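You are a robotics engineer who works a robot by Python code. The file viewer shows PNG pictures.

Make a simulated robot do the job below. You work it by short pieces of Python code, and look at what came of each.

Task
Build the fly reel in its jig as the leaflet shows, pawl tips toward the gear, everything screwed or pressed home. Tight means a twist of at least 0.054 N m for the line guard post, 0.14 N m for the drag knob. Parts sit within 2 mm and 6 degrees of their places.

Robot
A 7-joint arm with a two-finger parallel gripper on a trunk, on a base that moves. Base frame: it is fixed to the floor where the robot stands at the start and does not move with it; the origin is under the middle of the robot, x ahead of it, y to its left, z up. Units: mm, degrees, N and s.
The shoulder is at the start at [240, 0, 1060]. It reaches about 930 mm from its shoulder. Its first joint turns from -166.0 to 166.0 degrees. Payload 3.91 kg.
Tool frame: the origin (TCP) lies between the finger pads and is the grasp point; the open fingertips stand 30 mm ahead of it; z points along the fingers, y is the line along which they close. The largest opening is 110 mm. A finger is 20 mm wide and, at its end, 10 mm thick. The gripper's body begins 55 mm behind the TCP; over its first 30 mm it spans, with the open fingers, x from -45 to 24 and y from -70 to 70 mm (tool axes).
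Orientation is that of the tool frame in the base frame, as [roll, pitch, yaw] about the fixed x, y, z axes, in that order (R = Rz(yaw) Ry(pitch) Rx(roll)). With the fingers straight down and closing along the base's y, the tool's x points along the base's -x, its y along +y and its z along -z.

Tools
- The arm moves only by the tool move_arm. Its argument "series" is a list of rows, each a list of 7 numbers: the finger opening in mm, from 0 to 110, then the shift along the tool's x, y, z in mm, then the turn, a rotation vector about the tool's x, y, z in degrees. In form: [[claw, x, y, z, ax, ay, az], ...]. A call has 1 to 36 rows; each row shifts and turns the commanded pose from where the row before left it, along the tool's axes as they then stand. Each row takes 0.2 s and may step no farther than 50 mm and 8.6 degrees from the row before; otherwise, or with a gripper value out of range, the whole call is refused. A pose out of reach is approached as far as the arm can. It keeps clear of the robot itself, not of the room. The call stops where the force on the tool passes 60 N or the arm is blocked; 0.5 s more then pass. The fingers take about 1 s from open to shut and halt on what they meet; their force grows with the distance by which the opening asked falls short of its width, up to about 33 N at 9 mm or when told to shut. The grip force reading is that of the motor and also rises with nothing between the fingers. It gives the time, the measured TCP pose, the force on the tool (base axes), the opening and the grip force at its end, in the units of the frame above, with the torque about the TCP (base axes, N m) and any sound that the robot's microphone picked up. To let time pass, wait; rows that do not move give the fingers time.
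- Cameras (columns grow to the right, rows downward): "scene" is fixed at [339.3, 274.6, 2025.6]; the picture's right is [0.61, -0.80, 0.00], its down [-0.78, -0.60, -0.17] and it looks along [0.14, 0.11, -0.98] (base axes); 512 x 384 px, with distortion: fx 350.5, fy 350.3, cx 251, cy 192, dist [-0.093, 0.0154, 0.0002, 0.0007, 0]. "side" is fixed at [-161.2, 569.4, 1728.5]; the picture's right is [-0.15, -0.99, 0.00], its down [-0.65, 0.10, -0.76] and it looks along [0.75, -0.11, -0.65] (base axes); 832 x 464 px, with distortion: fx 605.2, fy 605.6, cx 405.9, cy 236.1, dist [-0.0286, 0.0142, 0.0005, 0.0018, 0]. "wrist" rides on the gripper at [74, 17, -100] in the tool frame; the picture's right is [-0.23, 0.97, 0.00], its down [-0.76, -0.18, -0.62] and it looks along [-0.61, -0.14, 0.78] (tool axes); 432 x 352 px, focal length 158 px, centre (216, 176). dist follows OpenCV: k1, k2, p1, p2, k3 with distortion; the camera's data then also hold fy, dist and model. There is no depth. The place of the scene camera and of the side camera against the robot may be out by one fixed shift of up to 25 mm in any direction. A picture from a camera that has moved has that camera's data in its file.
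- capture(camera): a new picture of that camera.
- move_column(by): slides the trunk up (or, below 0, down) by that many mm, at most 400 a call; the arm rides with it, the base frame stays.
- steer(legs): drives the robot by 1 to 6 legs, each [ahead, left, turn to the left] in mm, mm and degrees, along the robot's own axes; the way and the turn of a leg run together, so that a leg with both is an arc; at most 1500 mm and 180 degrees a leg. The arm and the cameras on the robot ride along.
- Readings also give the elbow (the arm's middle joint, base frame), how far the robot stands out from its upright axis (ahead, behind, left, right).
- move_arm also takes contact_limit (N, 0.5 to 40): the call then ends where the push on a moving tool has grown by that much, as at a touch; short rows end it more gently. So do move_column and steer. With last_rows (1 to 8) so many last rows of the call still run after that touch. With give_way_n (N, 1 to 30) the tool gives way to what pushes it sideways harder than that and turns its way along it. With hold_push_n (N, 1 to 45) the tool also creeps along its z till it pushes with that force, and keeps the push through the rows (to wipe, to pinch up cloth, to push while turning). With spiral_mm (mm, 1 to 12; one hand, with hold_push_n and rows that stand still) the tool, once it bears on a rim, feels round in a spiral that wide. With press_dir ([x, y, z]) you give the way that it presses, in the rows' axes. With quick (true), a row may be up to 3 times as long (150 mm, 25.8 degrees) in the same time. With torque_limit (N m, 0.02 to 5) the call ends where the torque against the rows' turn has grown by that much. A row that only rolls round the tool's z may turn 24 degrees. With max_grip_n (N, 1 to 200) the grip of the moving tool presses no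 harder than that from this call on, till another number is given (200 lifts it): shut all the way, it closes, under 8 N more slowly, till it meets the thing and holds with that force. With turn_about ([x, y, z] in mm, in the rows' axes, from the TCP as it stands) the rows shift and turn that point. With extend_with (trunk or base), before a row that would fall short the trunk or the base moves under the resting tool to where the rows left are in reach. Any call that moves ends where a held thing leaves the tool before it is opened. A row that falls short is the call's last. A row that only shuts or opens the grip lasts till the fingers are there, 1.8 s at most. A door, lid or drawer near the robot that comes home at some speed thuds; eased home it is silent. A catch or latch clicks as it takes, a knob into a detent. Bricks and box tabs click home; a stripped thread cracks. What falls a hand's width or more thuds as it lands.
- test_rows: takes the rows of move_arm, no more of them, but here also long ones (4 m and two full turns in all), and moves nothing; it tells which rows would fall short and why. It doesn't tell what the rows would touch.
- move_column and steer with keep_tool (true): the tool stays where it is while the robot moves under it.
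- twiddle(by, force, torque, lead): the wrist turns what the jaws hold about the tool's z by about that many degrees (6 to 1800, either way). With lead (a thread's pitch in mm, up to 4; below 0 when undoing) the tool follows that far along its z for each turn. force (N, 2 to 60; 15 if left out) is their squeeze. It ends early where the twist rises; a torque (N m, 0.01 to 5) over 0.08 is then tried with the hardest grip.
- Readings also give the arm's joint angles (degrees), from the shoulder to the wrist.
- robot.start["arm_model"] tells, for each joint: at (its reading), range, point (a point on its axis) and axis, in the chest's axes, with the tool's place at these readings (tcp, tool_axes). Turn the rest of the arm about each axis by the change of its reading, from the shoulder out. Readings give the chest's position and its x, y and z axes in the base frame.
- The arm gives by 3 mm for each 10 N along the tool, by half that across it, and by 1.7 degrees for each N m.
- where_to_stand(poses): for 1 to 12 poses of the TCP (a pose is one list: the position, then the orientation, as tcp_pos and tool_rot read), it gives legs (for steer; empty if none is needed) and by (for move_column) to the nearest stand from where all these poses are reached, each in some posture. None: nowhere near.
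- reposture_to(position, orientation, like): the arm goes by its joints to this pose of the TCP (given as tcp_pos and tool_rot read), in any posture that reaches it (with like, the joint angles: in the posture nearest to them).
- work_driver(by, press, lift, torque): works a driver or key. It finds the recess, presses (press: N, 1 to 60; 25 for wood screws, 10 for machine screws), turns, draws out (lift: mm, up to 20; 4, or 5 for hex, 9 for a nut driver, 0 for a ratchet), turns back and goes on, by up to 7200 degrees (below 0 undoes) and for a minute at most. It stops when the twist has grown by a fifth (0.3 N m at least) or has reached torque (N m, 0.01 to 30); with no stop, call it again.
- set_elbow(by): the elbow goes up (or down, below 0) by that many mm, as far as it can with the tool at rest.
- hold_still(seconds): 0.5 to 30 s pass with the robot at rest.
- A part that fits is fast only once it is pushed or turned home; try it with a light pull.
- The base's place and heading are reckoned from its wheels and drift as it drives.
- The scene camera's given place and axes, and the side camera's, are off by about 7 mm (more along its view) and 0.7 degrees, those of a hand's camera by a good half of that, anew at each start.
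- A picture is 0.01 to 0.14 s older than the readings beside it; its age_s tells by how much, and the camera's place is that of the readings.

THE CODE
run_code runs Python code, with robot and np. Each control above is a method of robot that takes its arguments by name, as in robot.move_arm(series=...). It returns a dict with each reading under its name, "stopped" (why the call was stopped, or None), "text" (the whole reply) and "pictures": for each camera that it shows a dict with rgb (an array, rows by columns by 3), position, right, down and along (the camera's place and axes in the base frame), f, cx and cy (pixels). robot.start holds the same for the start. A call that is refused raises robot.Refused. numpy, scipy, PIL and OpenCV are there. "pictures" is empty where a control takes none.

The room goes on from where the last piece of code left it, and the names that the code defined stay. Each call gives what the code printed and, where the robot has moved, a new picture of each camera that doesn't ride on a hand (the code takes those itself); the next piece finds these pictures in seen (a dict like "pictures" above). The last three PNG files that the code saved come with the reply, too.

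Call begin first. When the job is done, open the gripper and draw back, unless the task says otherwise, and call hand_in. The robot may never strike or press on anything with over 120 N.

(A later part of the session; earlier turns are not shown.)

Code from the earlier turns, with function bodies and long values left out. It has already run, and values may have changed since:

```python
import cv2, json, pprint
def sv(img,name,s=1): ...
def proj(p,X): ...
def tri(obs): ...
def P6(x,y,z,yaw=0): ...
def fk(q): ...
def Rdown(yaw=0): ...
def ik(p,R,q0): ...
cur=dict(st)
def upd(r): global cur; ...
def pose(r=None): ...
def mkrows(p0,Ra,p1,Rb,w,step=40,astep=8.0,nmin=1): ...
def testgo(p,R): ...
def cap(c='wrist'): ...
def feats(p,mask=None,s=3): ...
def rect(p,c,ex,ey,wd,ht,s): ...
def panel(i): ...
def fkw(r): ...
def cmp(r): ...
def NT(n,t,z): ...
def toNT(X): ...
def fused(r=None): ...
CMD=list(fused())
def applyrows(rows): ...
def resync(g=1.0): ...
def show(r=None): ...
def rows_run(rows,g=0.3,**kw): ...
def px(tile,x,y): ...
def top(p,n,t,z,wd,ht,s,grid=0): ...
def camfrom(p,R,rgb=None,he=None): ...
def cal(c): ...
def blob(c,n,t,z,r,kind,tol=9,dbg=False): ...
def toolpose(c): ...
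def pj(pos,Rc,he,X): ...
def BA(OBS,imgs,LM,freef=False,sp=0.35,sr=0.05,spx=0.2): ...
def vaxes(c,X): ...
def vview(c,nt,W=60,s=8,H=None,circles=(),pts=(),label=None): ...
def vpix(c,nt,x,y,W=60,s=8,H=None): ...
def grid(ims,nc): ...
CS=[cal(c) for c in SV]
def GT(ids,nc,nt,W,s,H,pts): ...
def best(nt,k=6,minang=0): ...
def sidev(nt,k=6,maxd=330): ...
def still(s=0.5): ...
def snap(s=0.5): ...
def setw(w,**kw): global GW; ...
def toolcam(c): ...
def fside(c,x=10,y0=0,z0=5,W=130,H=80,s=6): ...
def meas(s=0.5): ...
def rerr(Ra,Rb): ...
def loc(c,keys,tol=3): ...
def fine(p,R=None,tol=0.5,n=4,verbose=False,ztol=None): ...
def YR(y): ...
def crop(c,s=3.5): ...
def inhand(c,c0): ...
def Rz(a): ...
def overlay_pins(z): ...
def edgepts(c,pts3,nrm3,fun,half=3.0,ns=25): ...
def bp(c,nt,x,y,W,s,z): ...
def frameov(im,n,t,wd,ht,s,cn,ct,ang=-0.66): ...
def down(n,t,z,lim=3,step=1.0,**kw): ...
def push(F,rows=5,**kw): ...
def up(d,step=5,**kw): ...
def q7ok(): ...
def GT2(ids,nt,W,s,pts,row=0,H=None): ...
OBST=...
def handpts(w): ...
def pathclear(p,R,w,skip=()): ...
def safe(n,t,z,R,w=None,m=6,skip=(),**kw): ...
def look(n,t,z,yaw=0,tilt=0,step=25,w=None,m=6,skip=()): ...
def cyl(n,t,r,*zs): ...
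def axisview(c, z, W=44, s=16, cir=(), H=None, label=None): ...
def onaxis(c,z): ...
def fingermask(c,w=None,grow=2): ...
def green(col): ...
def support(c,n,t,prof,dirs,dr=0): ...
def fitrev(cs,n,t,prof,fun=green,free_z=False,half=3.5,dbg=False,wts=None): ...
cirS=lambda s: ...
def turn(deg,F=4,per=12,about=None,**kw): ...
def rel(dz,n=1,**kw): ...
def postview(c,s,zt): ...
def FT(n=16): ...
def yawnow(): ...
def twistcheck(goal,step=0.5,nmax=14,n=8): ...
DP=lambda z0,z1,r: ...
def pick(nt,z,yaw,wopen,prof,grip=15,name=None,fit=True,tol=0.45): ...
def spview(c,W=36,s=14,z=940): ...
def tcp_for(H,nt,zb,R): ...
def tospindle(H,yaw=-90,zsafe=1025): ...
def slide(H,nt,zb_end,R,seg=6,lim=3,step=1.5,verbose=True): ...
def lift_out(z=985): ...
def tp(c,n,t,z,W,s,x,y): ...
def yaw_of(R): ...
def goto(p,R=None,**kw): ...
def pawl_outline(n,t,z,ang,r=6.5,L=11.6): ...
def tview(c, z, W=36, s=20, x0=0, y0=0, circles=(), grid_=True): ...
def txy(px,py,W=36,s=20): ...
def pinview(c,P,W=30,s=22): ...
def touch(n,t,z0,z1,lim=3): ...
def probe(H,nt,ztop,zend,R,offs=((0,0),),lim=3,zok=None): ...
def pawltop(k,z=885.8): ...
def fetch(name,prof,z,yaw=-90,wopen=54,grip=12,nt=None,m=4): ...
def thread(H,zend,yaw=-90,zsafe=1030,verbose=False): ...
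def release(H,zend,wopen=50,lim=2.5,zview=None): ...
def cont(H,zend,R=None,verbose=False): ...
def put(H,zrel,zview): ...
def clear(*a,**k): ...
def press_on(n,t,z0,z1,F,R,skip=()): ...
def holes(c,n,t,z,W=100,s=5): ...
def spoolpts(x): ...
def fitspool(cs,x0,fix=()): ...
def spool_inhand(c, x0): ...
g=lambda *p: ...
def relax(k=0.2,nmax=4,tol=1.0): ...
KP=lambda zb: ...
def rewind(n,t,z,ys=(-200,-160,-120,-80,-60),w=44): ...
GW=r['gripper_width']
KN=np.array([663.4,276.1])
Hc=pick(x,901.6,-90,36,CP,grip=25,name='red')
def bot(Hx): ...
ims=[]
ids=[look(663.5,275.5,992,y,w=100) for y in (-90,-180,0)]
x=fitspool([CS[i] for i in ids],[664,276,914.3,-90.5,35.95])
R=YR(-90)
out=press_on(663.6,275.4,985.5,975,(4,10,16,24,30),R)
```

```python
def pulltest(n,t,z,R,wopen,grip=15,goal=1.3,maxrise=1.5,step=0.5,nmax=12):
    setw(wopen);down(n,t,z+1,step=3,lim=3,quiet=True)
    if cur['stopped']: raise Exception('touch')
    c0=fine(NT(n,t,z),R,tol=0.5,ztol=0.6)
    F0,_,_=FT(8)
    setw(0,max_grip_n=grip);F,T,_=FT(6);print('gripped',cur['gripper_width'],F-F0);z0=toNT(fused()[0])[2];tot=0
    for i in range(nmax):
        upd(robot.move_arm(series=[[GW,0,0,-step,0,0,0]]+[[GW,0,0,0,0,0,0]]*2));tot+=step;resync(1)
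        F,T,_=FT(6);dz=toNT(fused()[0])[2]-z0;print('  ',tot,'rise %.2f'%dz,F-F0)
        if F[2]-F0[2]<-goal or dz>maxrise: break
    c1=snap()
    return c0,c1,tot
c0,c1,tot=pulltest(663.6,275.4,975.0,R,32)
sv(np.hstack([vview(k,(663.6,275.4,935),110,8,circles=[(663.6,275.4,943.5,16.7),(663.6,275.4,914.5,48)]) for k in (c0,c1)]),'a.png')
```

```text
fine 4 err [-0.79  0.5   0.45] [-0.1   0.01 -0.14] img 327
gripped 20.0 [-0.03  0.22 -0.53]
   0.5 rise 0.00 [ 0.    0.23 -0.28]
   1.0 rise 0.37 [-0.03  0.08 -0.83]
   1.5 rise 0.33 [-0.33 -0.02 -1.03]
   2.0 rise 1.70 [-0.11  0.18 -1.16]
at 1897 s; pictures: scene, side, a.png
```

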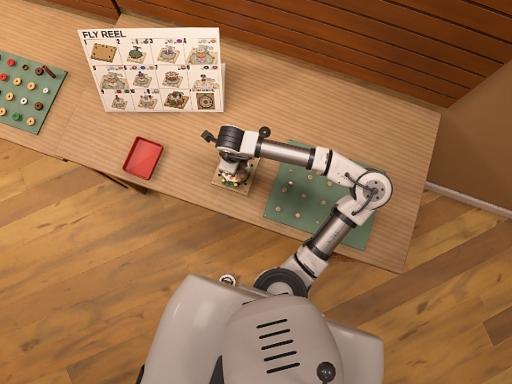

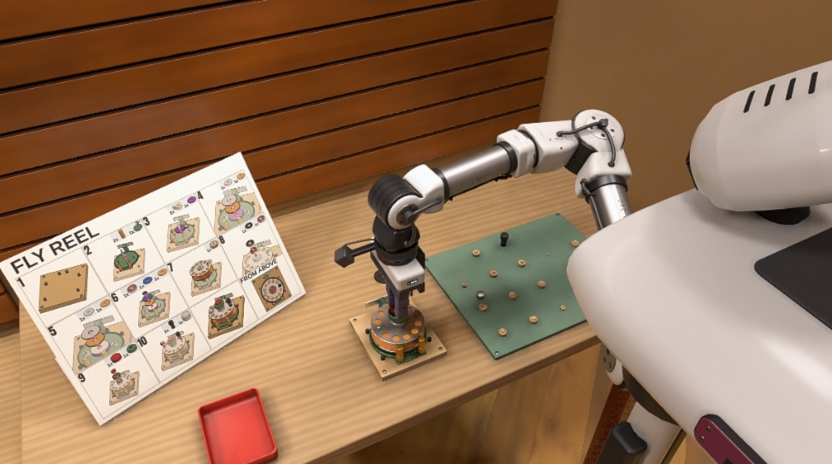

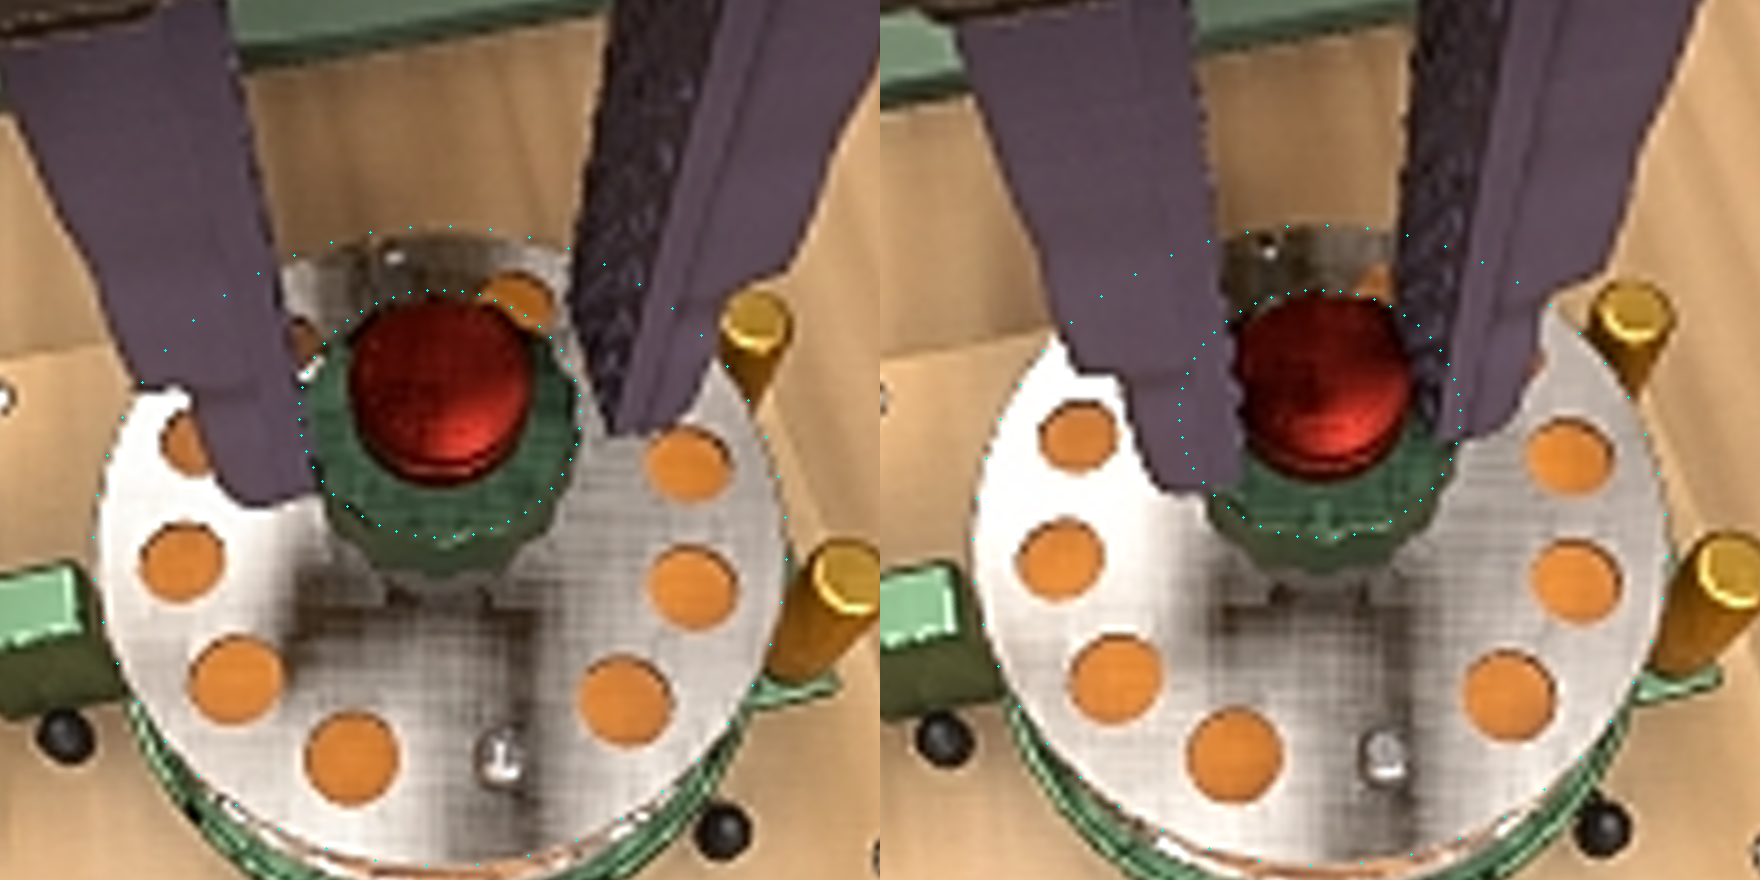

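```python
cU=snap();FU=FT(12)[0];zU=toNT(fused()[0])
for i in range(8):
    upd(robot.move_arm(series=[[GW,0,0,0.5,0,0,0]]+[[GW,0,0,0,0,0,0]]*2));resync(1)
    F,T,_=FT(6);print(i,toNT(fused()[0]),F)
    if F[2]>1.2: break
cD=snap();print(FU,zU)
def flow(c1,c2,P,w=7):
    g1=cv2.cvtColor(c1['rgb'],cv2.COLOR_RGB2GRAY);g2=cv2.cvtColor(c2['rgb'],cv2.COLOR_RGB2GRAY)
    uv=proj(c1,P).astype(np.float32).reshape(-1,1,2)
    u2,st,er=cv2.calcOpticalFlowPyrLK(g1,g2,uv,None,winSize=(2*w+1,2*w+1),maxLevel=0)
    return (u2-uv)[:,0],proj(c2,P)-proj(c1,P)
P=np.array([NT(663.6+36*np.cos(a),275.5+36*np.sin(a),914.5) for a in np.radians([30,60,120,150])]+[NT(663.6,275.5+16,943.5),NT(663.6,275.5+10,945),NT(610.5,296.5,915)])
f,pr=flow(cU,cD,P,5);print(np.c_[f,pr])
sv(np.hstack([cv2.resize(k['rgb'][110:260,140:290],None,fx=6,fy=6,interpolation=cv2.INTER_CUBIC) for k in (cU,cD)]),'a.png')
```

```text
0 [663.49 276.09 977.29] [-0.03  0.2  -0.33]
1 [662.99 276.19 975.85] [-0.18  0.05 -1.37]
2 [662.4  276.   975.56] [ 0.13 -0.33 -0.73]
3 [662.66 275.85 974.92] [-0.32 -0.17  0.17]
4 [662.48 275.79 975.09] [ 0.27 -0.15  2.85]
[ 0.07  0.05 -1.06] [663.49 276.09 977.29]
[[-0.12 -0.12  1.06  0.17]
 [-0.32  0.09  0.95  0.07]
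 [-0.15  0.34  0.56  0.16]
 [ 0.2   0.13  0.46  0.31]
 [-0.14 -0.03  0.87  0.41]
 [-0.05  0.04  0.87  0.48]
 [-0.15  0.14  0.26  0.33]]
at 1915 s; pictures: scene, side, a.png
```

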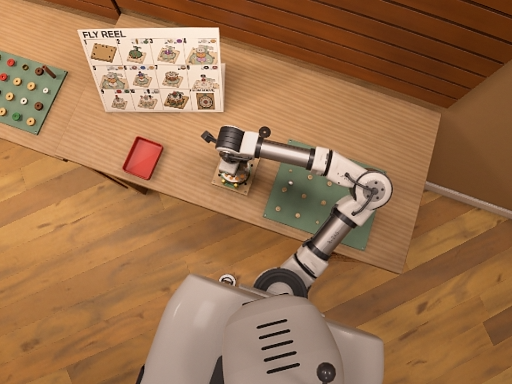

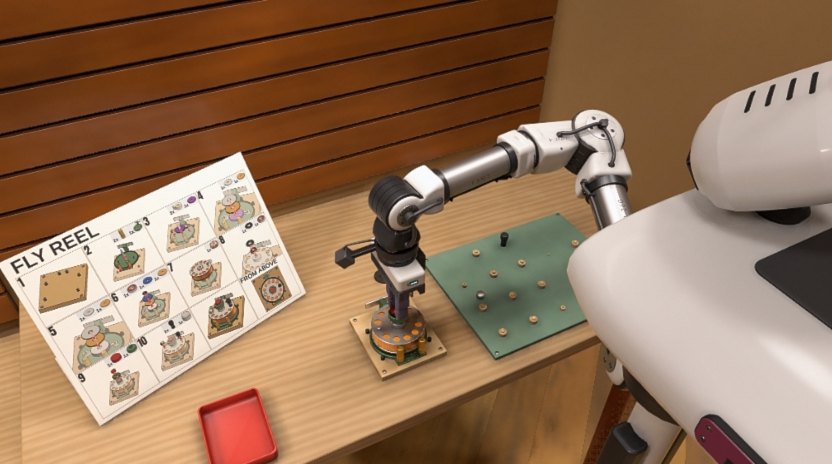

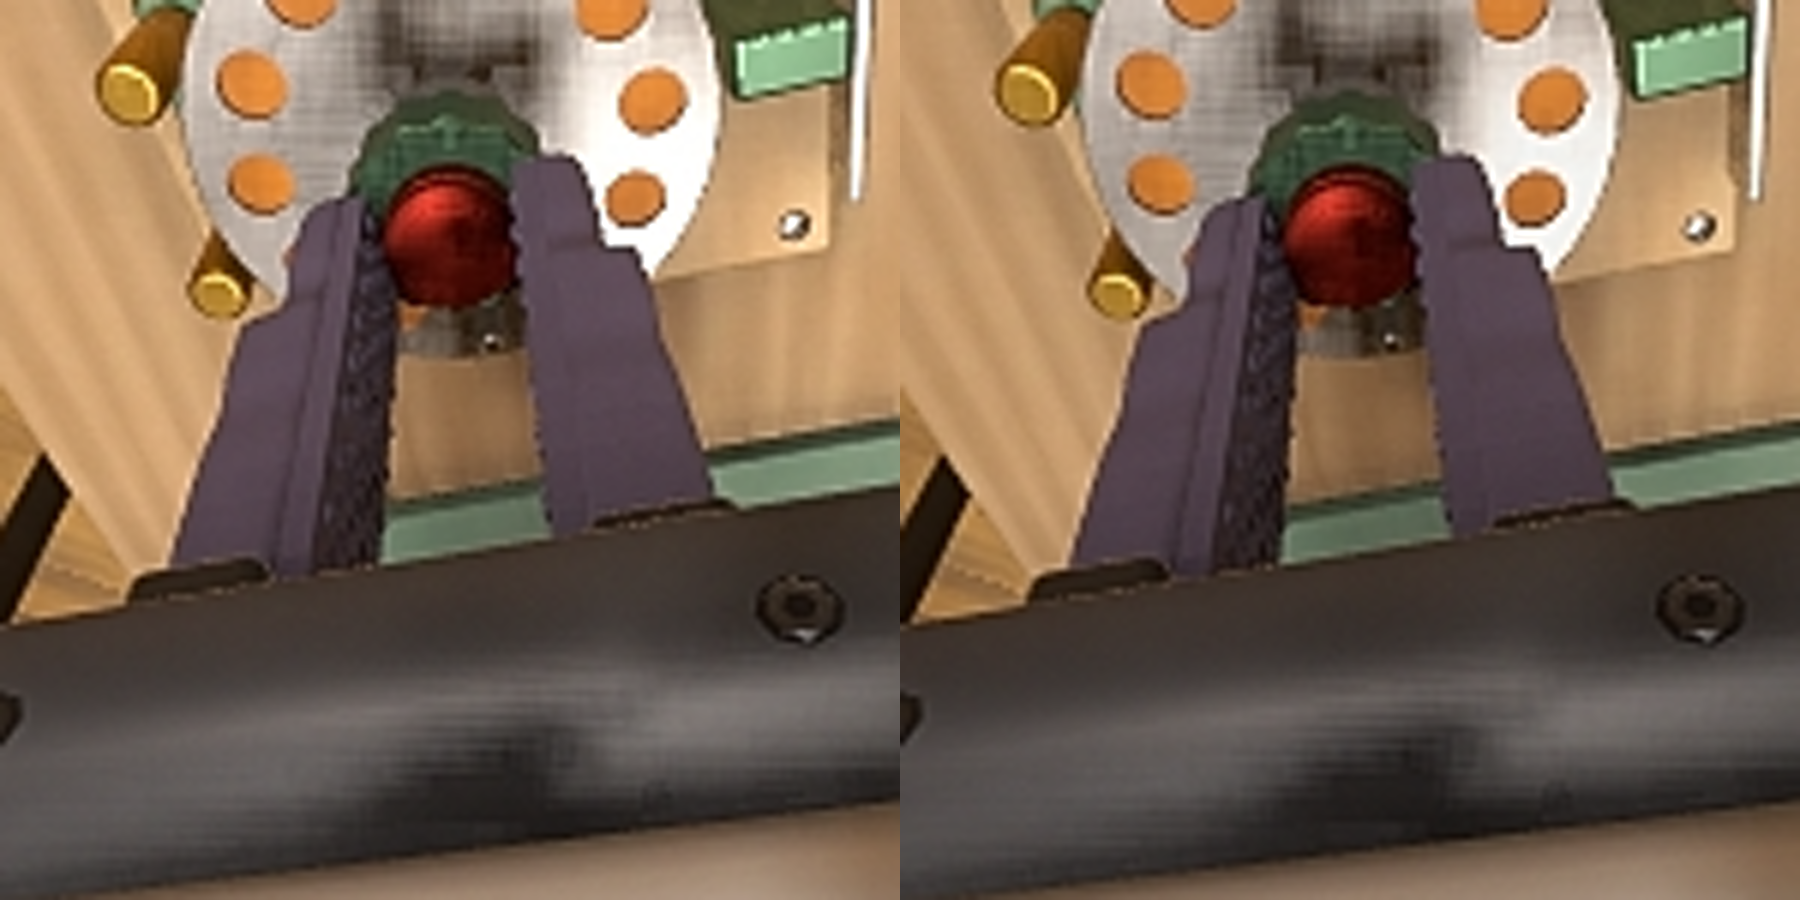

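```python
rel(0.9);print(FT(4)[0]);setw(34);lift_out(1010)
OBST['red']=(663.3,275.7,11,953)
safe(680,86,1010,YR(-90),w=50)
idsW=[look(680,86,930,y,w=60) for y in (-90,-180,0)]
sv(np.hstack([vview(CS[i],(680,86,876),40,15,circles=[(680,86,871,8),(680,86,881,8)]) for i in idsW]),'a.png')
sv(np.hstack([vview(CS[i],(680,86,876),40,15) for i in idsW]),'b.png')
```

```text
t 1916.3 NT [662.59 275.81 974.99] rot [180.0, 0.0, 107.4] F [0.2, -0.3, 0.3] T [-0.04, -0.02, 0.0] w 20.0 gf 12.4 q [28, 109, -81, 122, -69, 88, 5] ez 1181.6 stop None
   mean F [-0.13, 0.17, -0.07]
[ 0.48  0.45 -0.08]
331 (680, 86, 930, -90) [ 61.  97. -80. 134. -78.  92. -16.] 1113.1
332 (680, 86, 930, -180) [ 62. 107. -84. 134. -74.  83.  72.] 1170.1
333 (680, 86, 930, 0) [  60.   92.  -79.  134.  -80.   96. -105.] 1087.2
at 1935 s; pictures: scene, side, a.png, b.png
```

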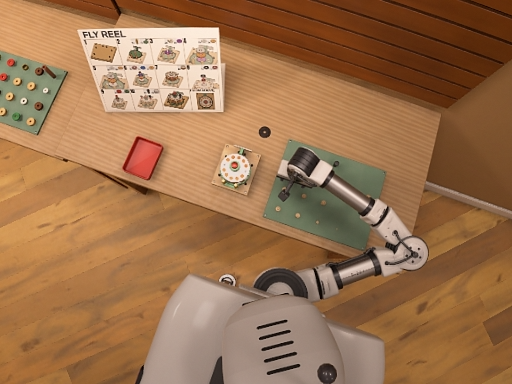

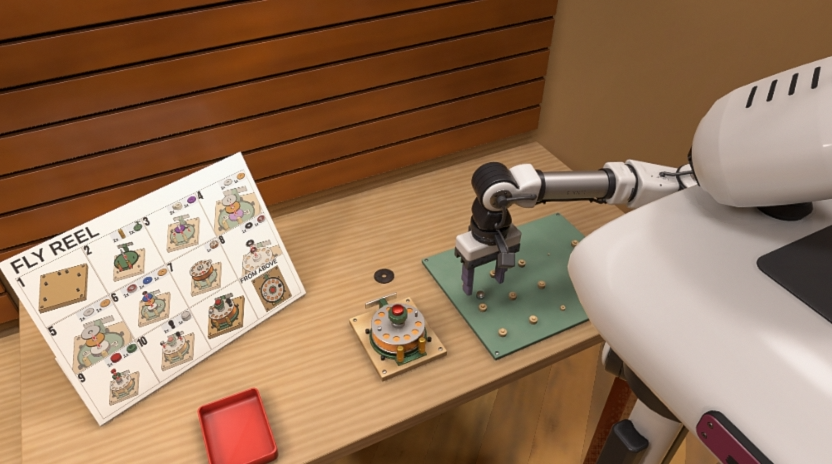

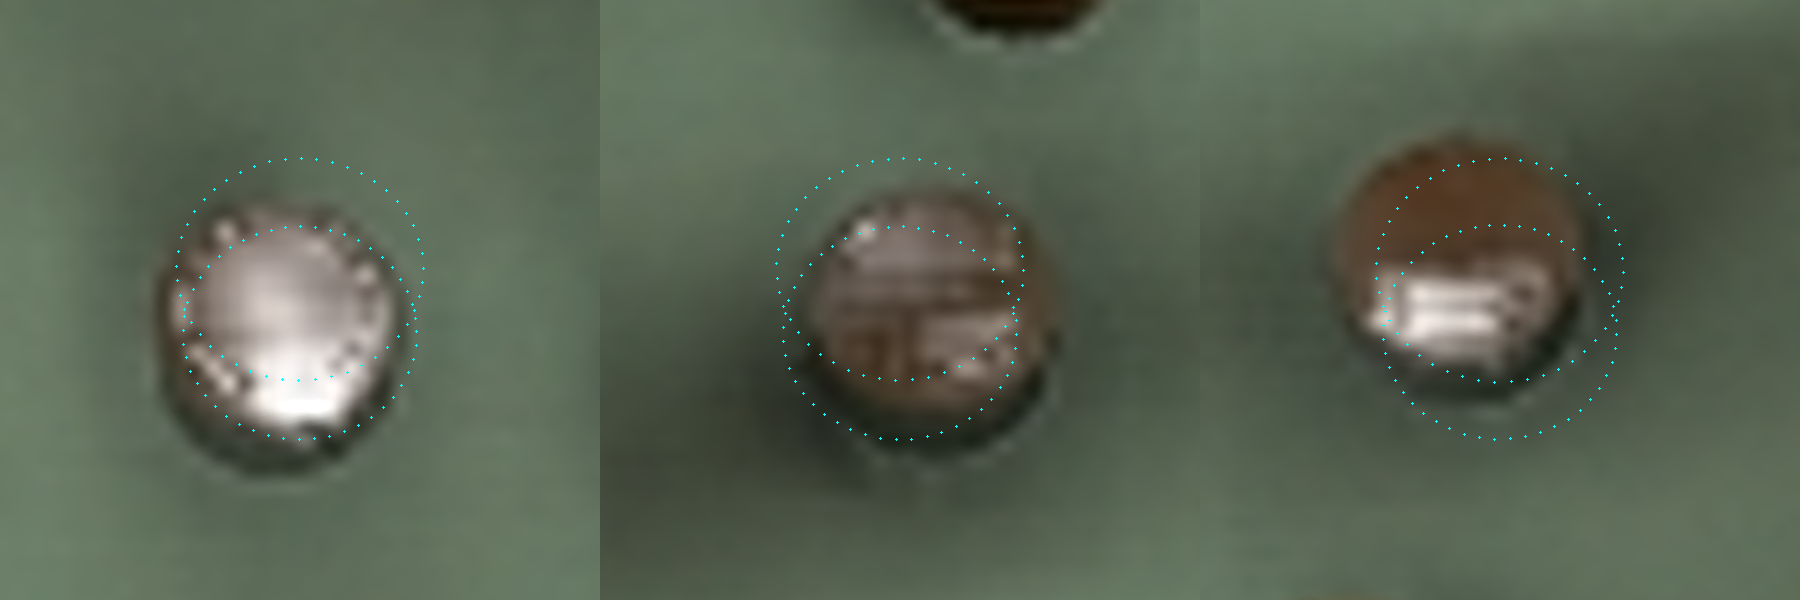

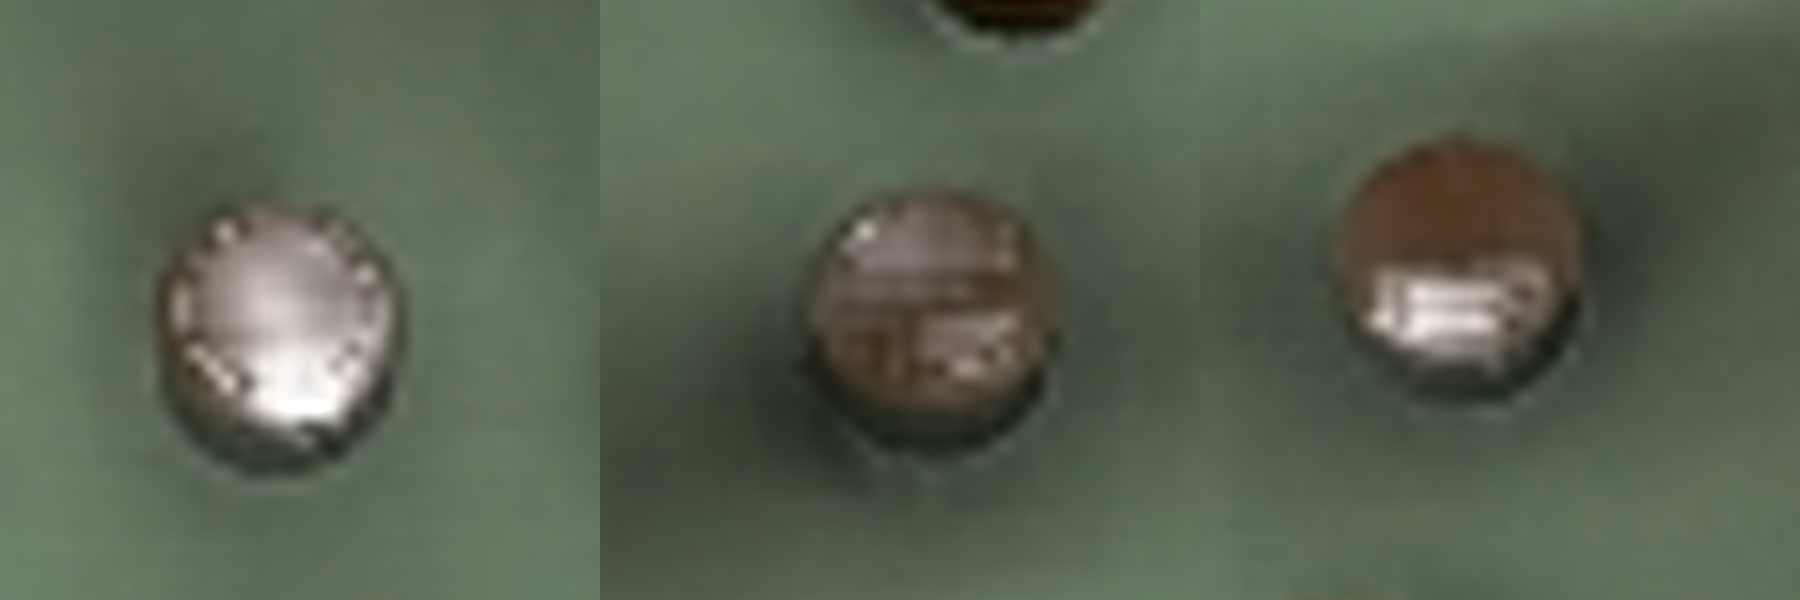

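```python
def vray(c,nt,W,s,u,v,H=None):
    X=NT(*nt);ex,ey=vaxes(c,X);H=H or W
    P=X+ex*((u+.5)/s-W/2)+ey*(H/2-(v+.5)/s);d=P-c['position'];return c['position'],d/np.linalg.norm(d)
def tri(rays):
    A=sum(np.eye(3)-np.outer(d,d) for o,d in rays);b=sum((np.eye(3)-np.outer(d,d))@o for o,d in rays);X=np.linalg.solve(A,b)
    return toNT(X),[np.linalg.norm(np.cross(X-o,d)).round(2) for o,d in rays]
W0=tri([vray(CS[i],(680,86,876),40,15,u,v) for i,(u,v) in zip(idsW,[(278.5,339),(331.5,321.5),(259,267.5)])]);print(W0)
cw=W0[0][:2]
for y in range(-180,31,15): print(y,clear(NT(*cw,902),YR(y),28,skip=('cw',)))
WP=[(871,8.05),(879.6,8.05)]
sv(np.hstack([vview(CS[i],(*cw,876),40,15,circles=[(*cw,z_,r_) for z_,r_ in WP]) for i in idsW]),'a.png')
sv(top(CS[idsW[0]],680,90,875,120,120,6,grid=10),'b.png')
```

```text
(array([682.32,  88.12, 876.33]), [np.float64(0.49), np.float64(0.47), np.float64(0.38)])
-180 (12.2, 'st1')
-165 (7.8, 'st1')
-150 (1.9, 'st1')
-135 (-1.1, 'st1')
-120 (0.7, 'st1')
-105 (0.5, 'st1')
-90 (-1.1, 'st1')
-75 (2.5, 'st1')
-60 (8.4, 'st1')
-45 (8.9, 'st3')
-30 (12.0, 'st3')
-15 (16.3, 'st1')
0 (12.2, 'st1')
15 (7.8, 'st1')
30 (1.9, 'st1')
at 1935 s; pictures: a.png, b.png
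```

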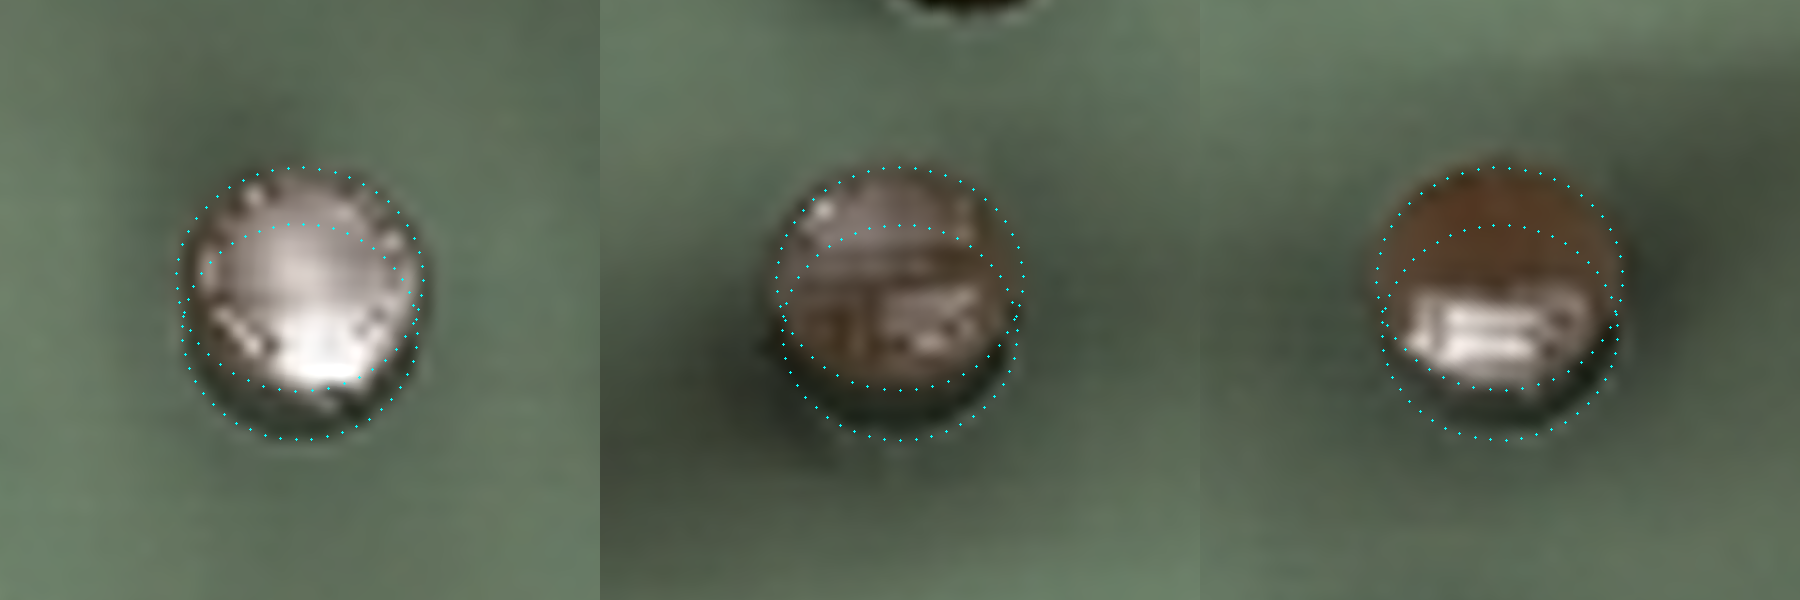

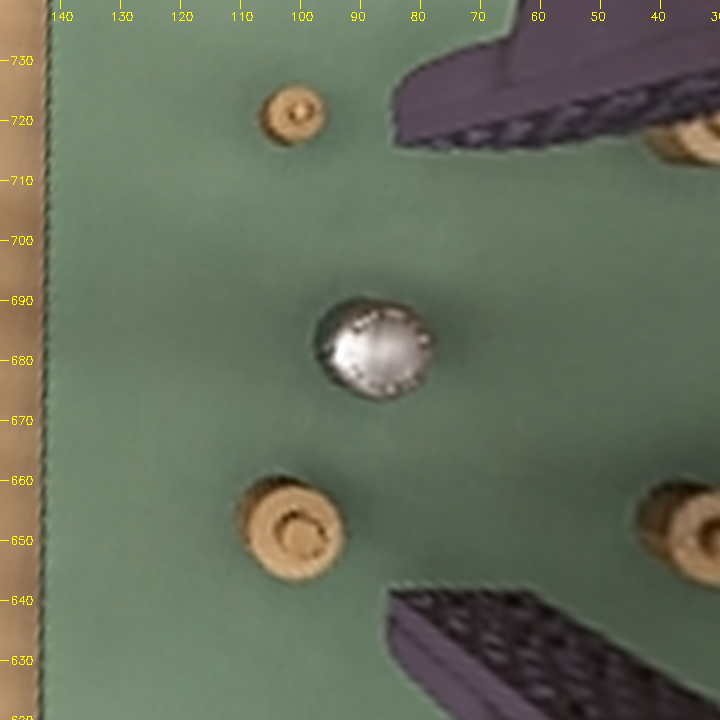

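```python
R=YR(-15);OBST['cw']=(*cw,8,882)
safe(*cw,930,R,w=30)
c1=fine(NT(*cw,914),R,tol=0.6)
down(*cw,904,step=3,lim=3,quiet=True);assert not cur['stopped']
c=fine(NT(*cw,902.4),R,tol=0.4,ztol=0.6)
print(c['tR'].T@(NT(*cw,871)-c['tp']))
sv(np.hstack([vview(k,(*cw,876),50,14,circles=[(*cw,z_,r_) for z_,r_ in WP]) for k in (c1,c)]),'a.png')
```

```text
fine 0 err [ 0.12 -0.11 -0.09] [-0.1  -0.    0.04] img 334
fine 1 err [-0.09 -0.15 -0.53] [-0.15 -0.02  0.01] img 335
[-0.04  0.25 30.87]
at 1941 s; pictures: scene, side, a.png
```

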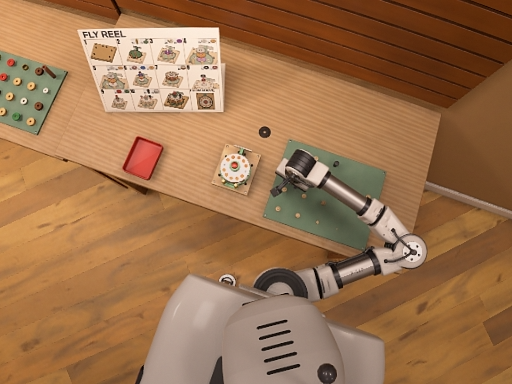

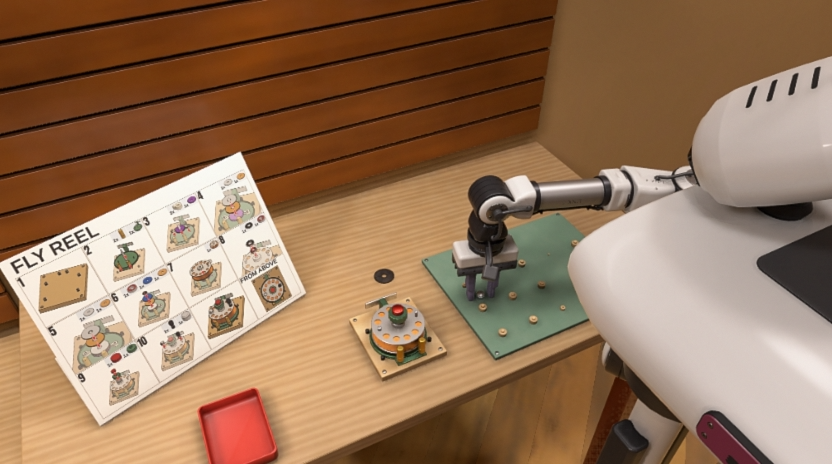

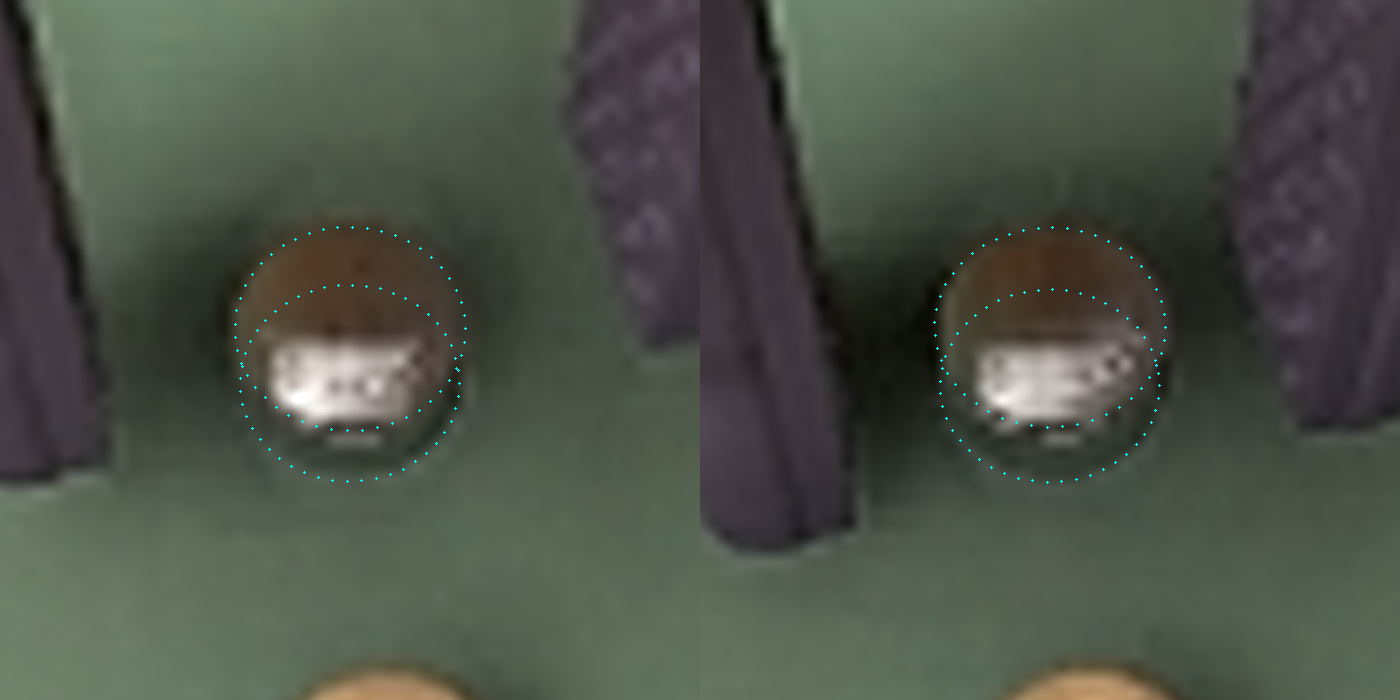

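```python
setw(20);setw(0,max_grip_n=30);c3=snap();show()
up(8,step=2,g=0);up(32,step=10);c4=snap();show();OBST.pop('cw')
Hw={'off':np.array([-0.35,0.0,30.9])}
def inview(c,Hx,prof,W=40,s=15):
    q=toNT(c['tp']+c['tR']@Hx['off']);z0=prof[0][0]
    cir=[np.array([c['tp']+c['tR']@(Hx['off']+[r_*np.cos(a),r_*np.sin(a),-(z_-z0)]) for a in np.linspace(0,2*np.pi,48,endpoint=False)]) for z_,r_ in prof]
    return vview(c,(q[0],q[1],q[2]+(prof[-1][0]-z0)/2),W,s,circles=cir)
safe(*cw,1010,R);R=YR(-90);safe(663.5,311.5,1010,R);c5=snap()
sv(np.hstack([inview(k,Hw,WP) for k in (c3,c4,c5)]),'a.png')
c=fine(tcp_for(Hw,(663.5,311.5),955,R),R,tol=0.6)
x=fitspool([c5,c],[663.3,275.8,914.5,-91,35.9],fix=(2,4))
st=x[:2]+35.9*np.array([np.cos(np.radians(x[3]+180)),np.sin(np.radians(x[3]+180))]);print(st)
sv(np.hstack([vview(k,(*st,920),40,18,circles=[(*st,914.5,3),(*st,922,3)]) for k in (c5,c)]),'b.png')
```

```text
t 1942.4 NT [682.19  88.02 902.2 ] rot [-179.9, 0.0, -177.3] F [0.2, -0.1, -0.1] T [-0.02, -0.01, -0.01] w 15.3 gf 33.3 q [60, 92, -83, 134, -84, 94, -90] ez 1083.5 stop None
t 1945.4 NT [682.17  87.14 941.81] rot [-179.9, 0.0, -177.4] F [0.6, -0.5, 0.2] T [-0.02, 0.0, 0.0] w 15.3 gf 32.6 q [60, 95, -78, 133, -78, 96, -90] ez 1101.5 stop None
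fine 1 err [-0.43 -0.37  0.49] [ 0.03 -0.14 -0.01] img 339
spool [662.22 276.11 914.5  -91.23  35.9 ] [4, 4] rms 0.18
[662.99 312.  ]
at 1953 s; pictures: scene, side, a.png, b.png
```

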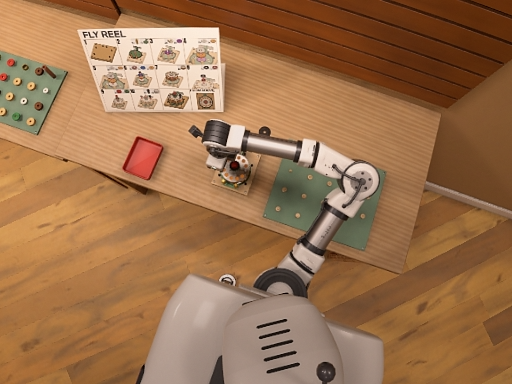

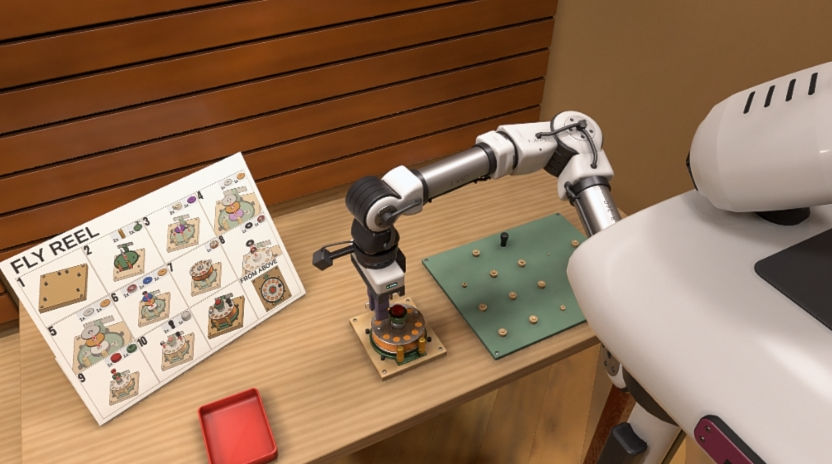

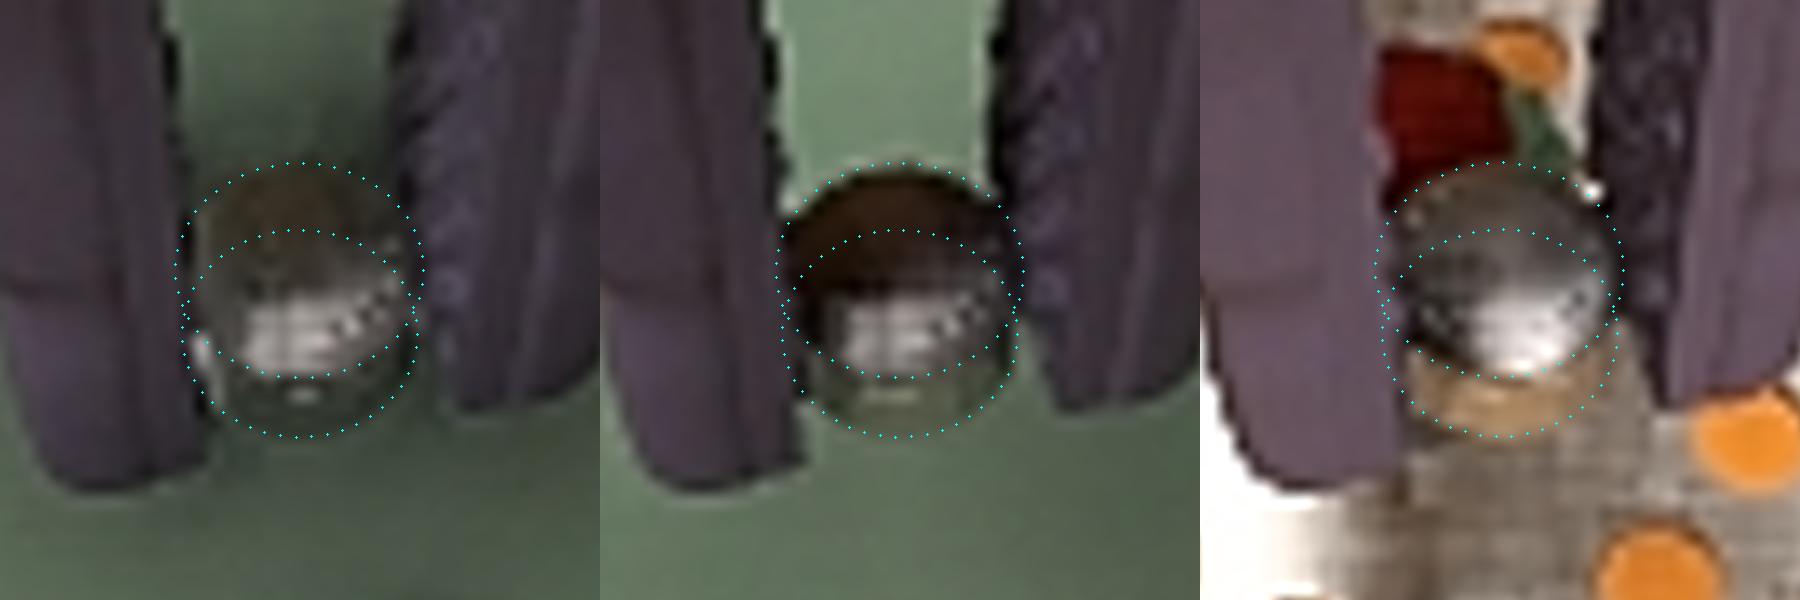

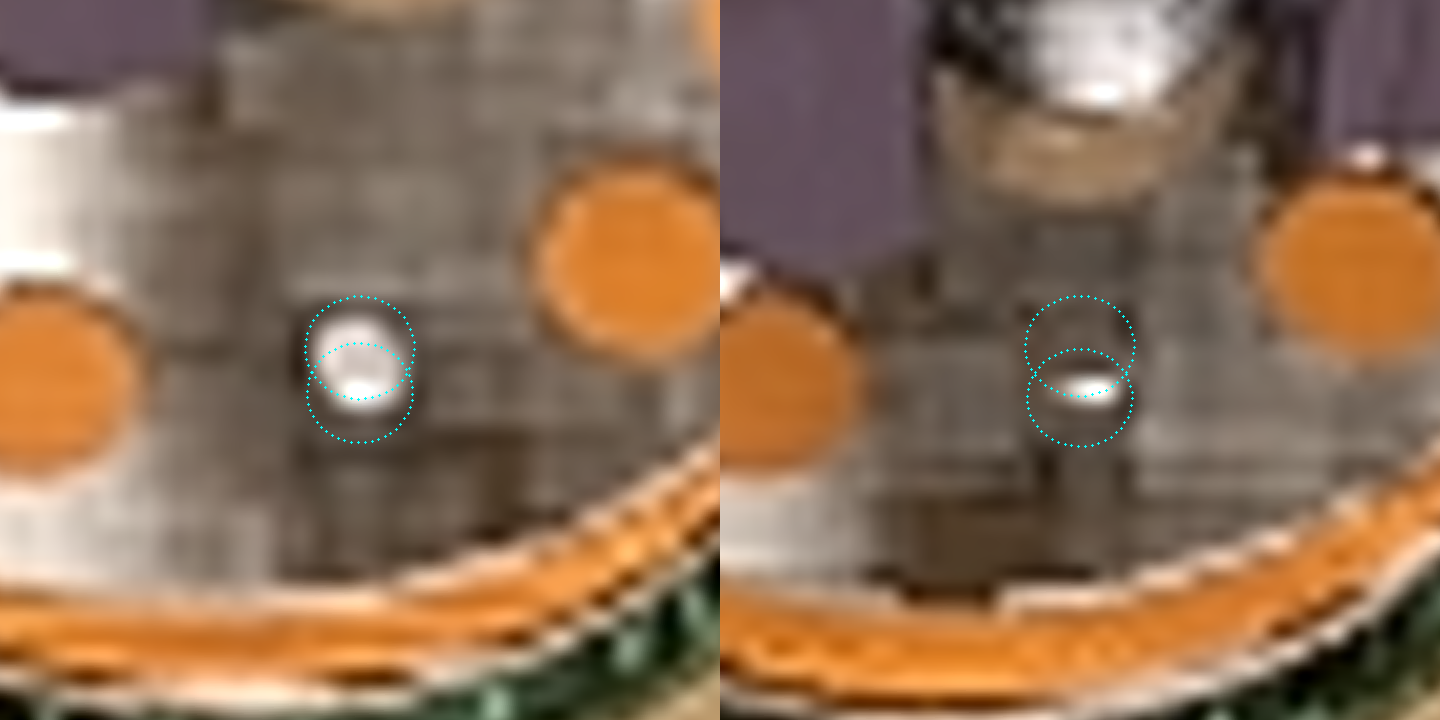

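```python
Hw['off']=np.array([-0.2,0,30.9])
OBST['knob']=(662.3,276.1,17.5,944);OBST['red']=(662.3,276.1,11,953)
print(clear(tcp_for(Hw,st,914.5,R),R,22,skip=('pinB','spool')))
goto(tcp_for(Hw,st,932,R),R,step=6,quiet=True,contact_limit=4)
c=fine(tcp_for(Hw,st,926,R),R,tol=0.4,n=3,ztol=1)
x=fitspool([c],[662.2,276.1,914.5,-91,35.9],fix=(2,4))
st=x[:2]+35.9*np.array([np.cos(np.radians(x[3]+180)),np.sin(np.radians(x[3]+180))]);print(st)
b,stp=slide(Hw,st,912,R,seg=2,lim=3,step=0.5)
c2=snap();show()
sv(np.hstack([vview(k,(*st,922),50,14,circles=[(*st,914.5,3),(*st,914.5,8)]) for k in (c,c2)]),'a.png')
```

```text
(10.7, 'knob')
fine 3 err [ 0.26 -0.4   0.26] [ 0.02 -0.1  -0.06] img 340
spool [661.96 277.04 914.5  -92.27  35.9 ] [2] rms 0.04
[663.38 312.91]
   bottom [663.11 312.22 924.04] F [-0.3, -0.4, 0.2] 
   bottom [662.69 313.85 921.79] F [-0.1, -0.3, -0.4] 
   bottom [663.62 312.06 920.  ] F [0.1, -0.3, 0.3] 
   bottom [663.15 311.89 917.82] F [-0.4, -0.4, 0.3] 
   bottom [662.97 312.24 917.07] F [-0.2, -0.9, 0.3] STOP
t 1964.9 NT [663.78 312.73 948.02] rot [180.0, 0.2, 107.7] F [1.0, -2.6, -0.3] T [-0.1, -0.02, -0.01] w 15.3 gf 33.0 q [21, 107, -85, 119, -73, 87, 8] ez 1164.1 stop None
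at 1965 s; pictures: scene, side, a.png
```

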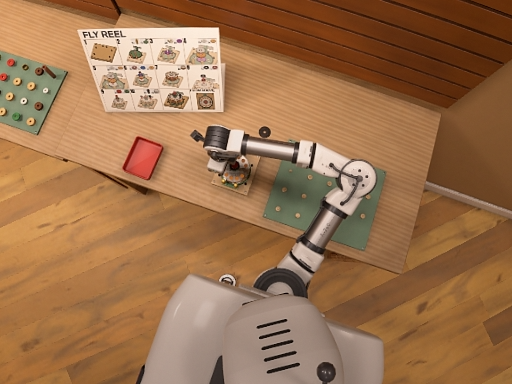

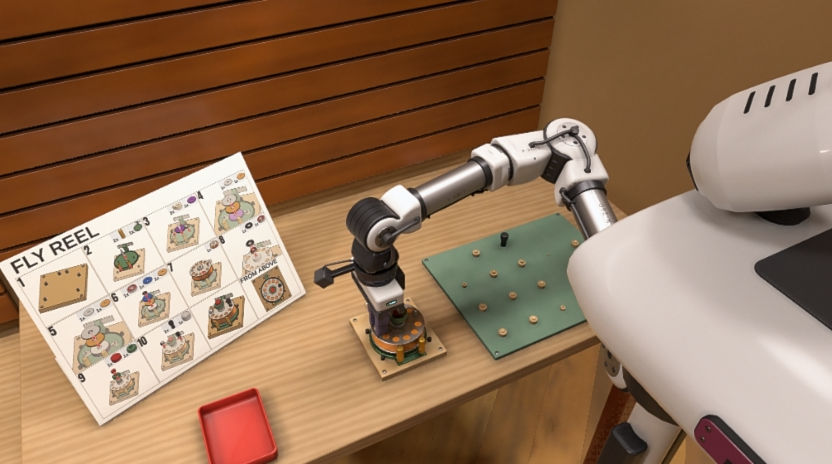

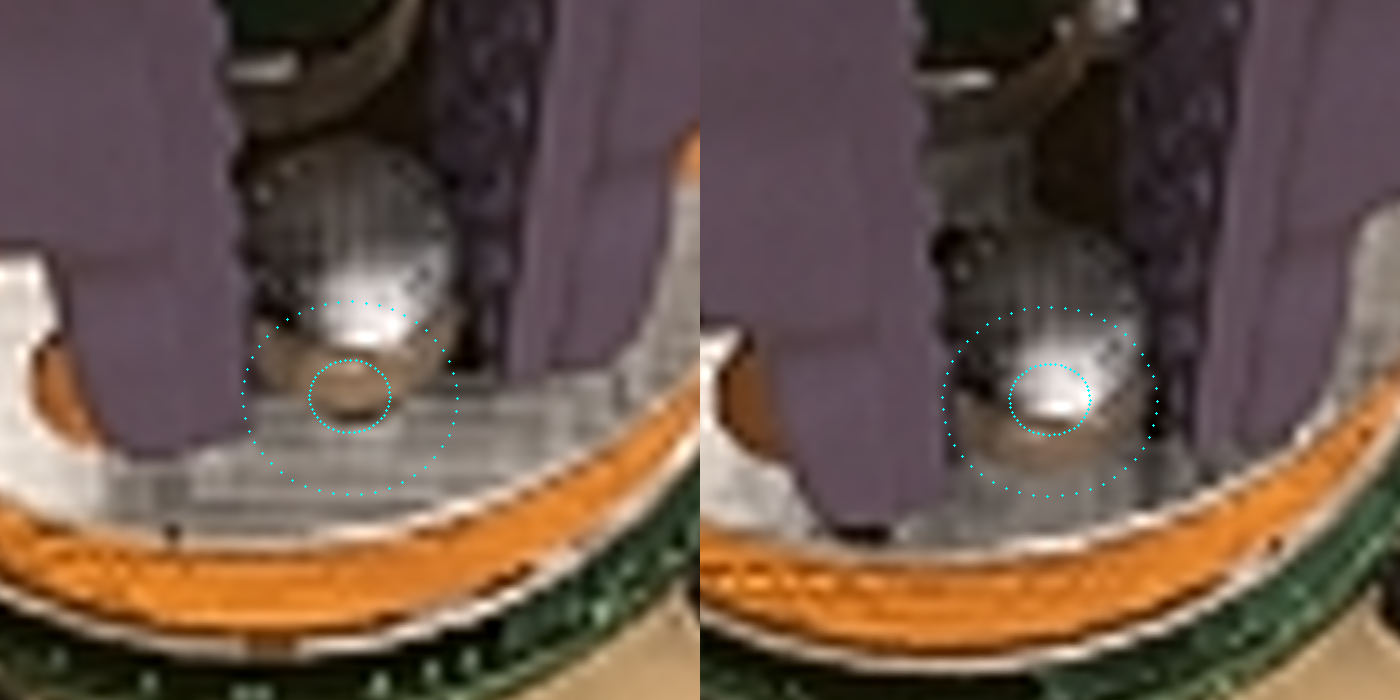

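```python
def creep(Hx,Fmax,step=0.8,nmax=12,k=0.15,pics=None):
    for i in range(nmax):
        F,T,sd=FT(3);print(i,'F',toNT(F),'T',T,bot(Hx),cur['gripper_width'])
        if F[2]>Fmax: break
        d=np.r_[F[:2]*k,0]
        if np.linalg.norm(F[:2])<0.8: d*=0
        elif np.linalg.norm(d)>0.5: d*=0.5/np.linalg.norm(d)
        d=CMD[1].T@d
        upd(robot.move_arm(series=[[GW,d[0]/2,d[1]/2,step/2,0,0,0]]*2+[[GW,0,0,0,0,0,0]]*3));resync(1)
relax();creep(Hw,9)
c2=snap();show()
sv(np.hstack([vview(k,(663,312,922),50,14,circles=[(663,312,914.5,8)]) for k in (c,c2)]),'a.png')
```

```text
F [ 0.45 -2.62  0.28] T [-0.1  -0.03 -0.01] at [663.77 312.77 948.02]
  F [-0.3 -0.8 -0. ] T [ 0.    0.01 -0.01] at [663.26 312.71 948.14]
0 F [ 0.05 -0.37  0.1 ] T [-0.    0.01 -0.02] [663.25 312.71 917.24] 15.3
1 F [-0.06 -0.61 -0.43] T [-0.03 -0.03 -0.  ] [663.22 312.64 916.16] 15.3
2 F [ 0.38 -0.13 -0.5 ] T [-0.02 -0.01 -0.01] [663.22 312.64 916.16] 15.3
3 F [-0.28 -0.75 -0.67] T [-0.04 -0.01 -0.01] [663.84 312.6  914.51] 15.3
4 F [ 0.49 -2.66  0.17] T [-0.1  -0.01  0.  ] [664.   313.19 913.81] 15.3
5 F [-0.44 -0.38  0.3 ] T [ 0.    0.02 -0.02] [663.75 312.54 912.78] 15.3
6 F [-0.45  0.33  0.17] T [ 0.01  0.   -0.01] [663.75 312.54 912.78] 15.3
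7 F [ 0.23 -0.36  2.17] T [ 0.   -0.02  0.02] [663.43 311.88 912.27] 15.3
8 F [-0.43  1.02  4.17] T [-0.02  0.02  0.01] [663.6  311.44 911.78] 15.3
9 F [-1.61 -0.73  5.27] T [-0.07  0.04 -0.02] [663.16 311.99 911.94] 15.3
10 F [-0.3 -0.5  7.2] T [-0.04 -0.01  0.01] [663.67 311.76 912.04] 15.3
11 F [ 0.14 -0.75  9.33] T [-0.05 -0.02 -0.01] [663.82 311.07 912.15] 15.3
t 1994.2 NT [663.68 311.25 943.05] rot [179.7, -0.1, 107.5] F [-0.1, -0.2, 9.7] T [0.0, -0.03, 0.0] w 15.3 gf 33.3 q [21, 106, -86, 119, -74, 86, 8] ez 1163.5 stop None
at 1994 s; pictures: scene, side, a.png
```

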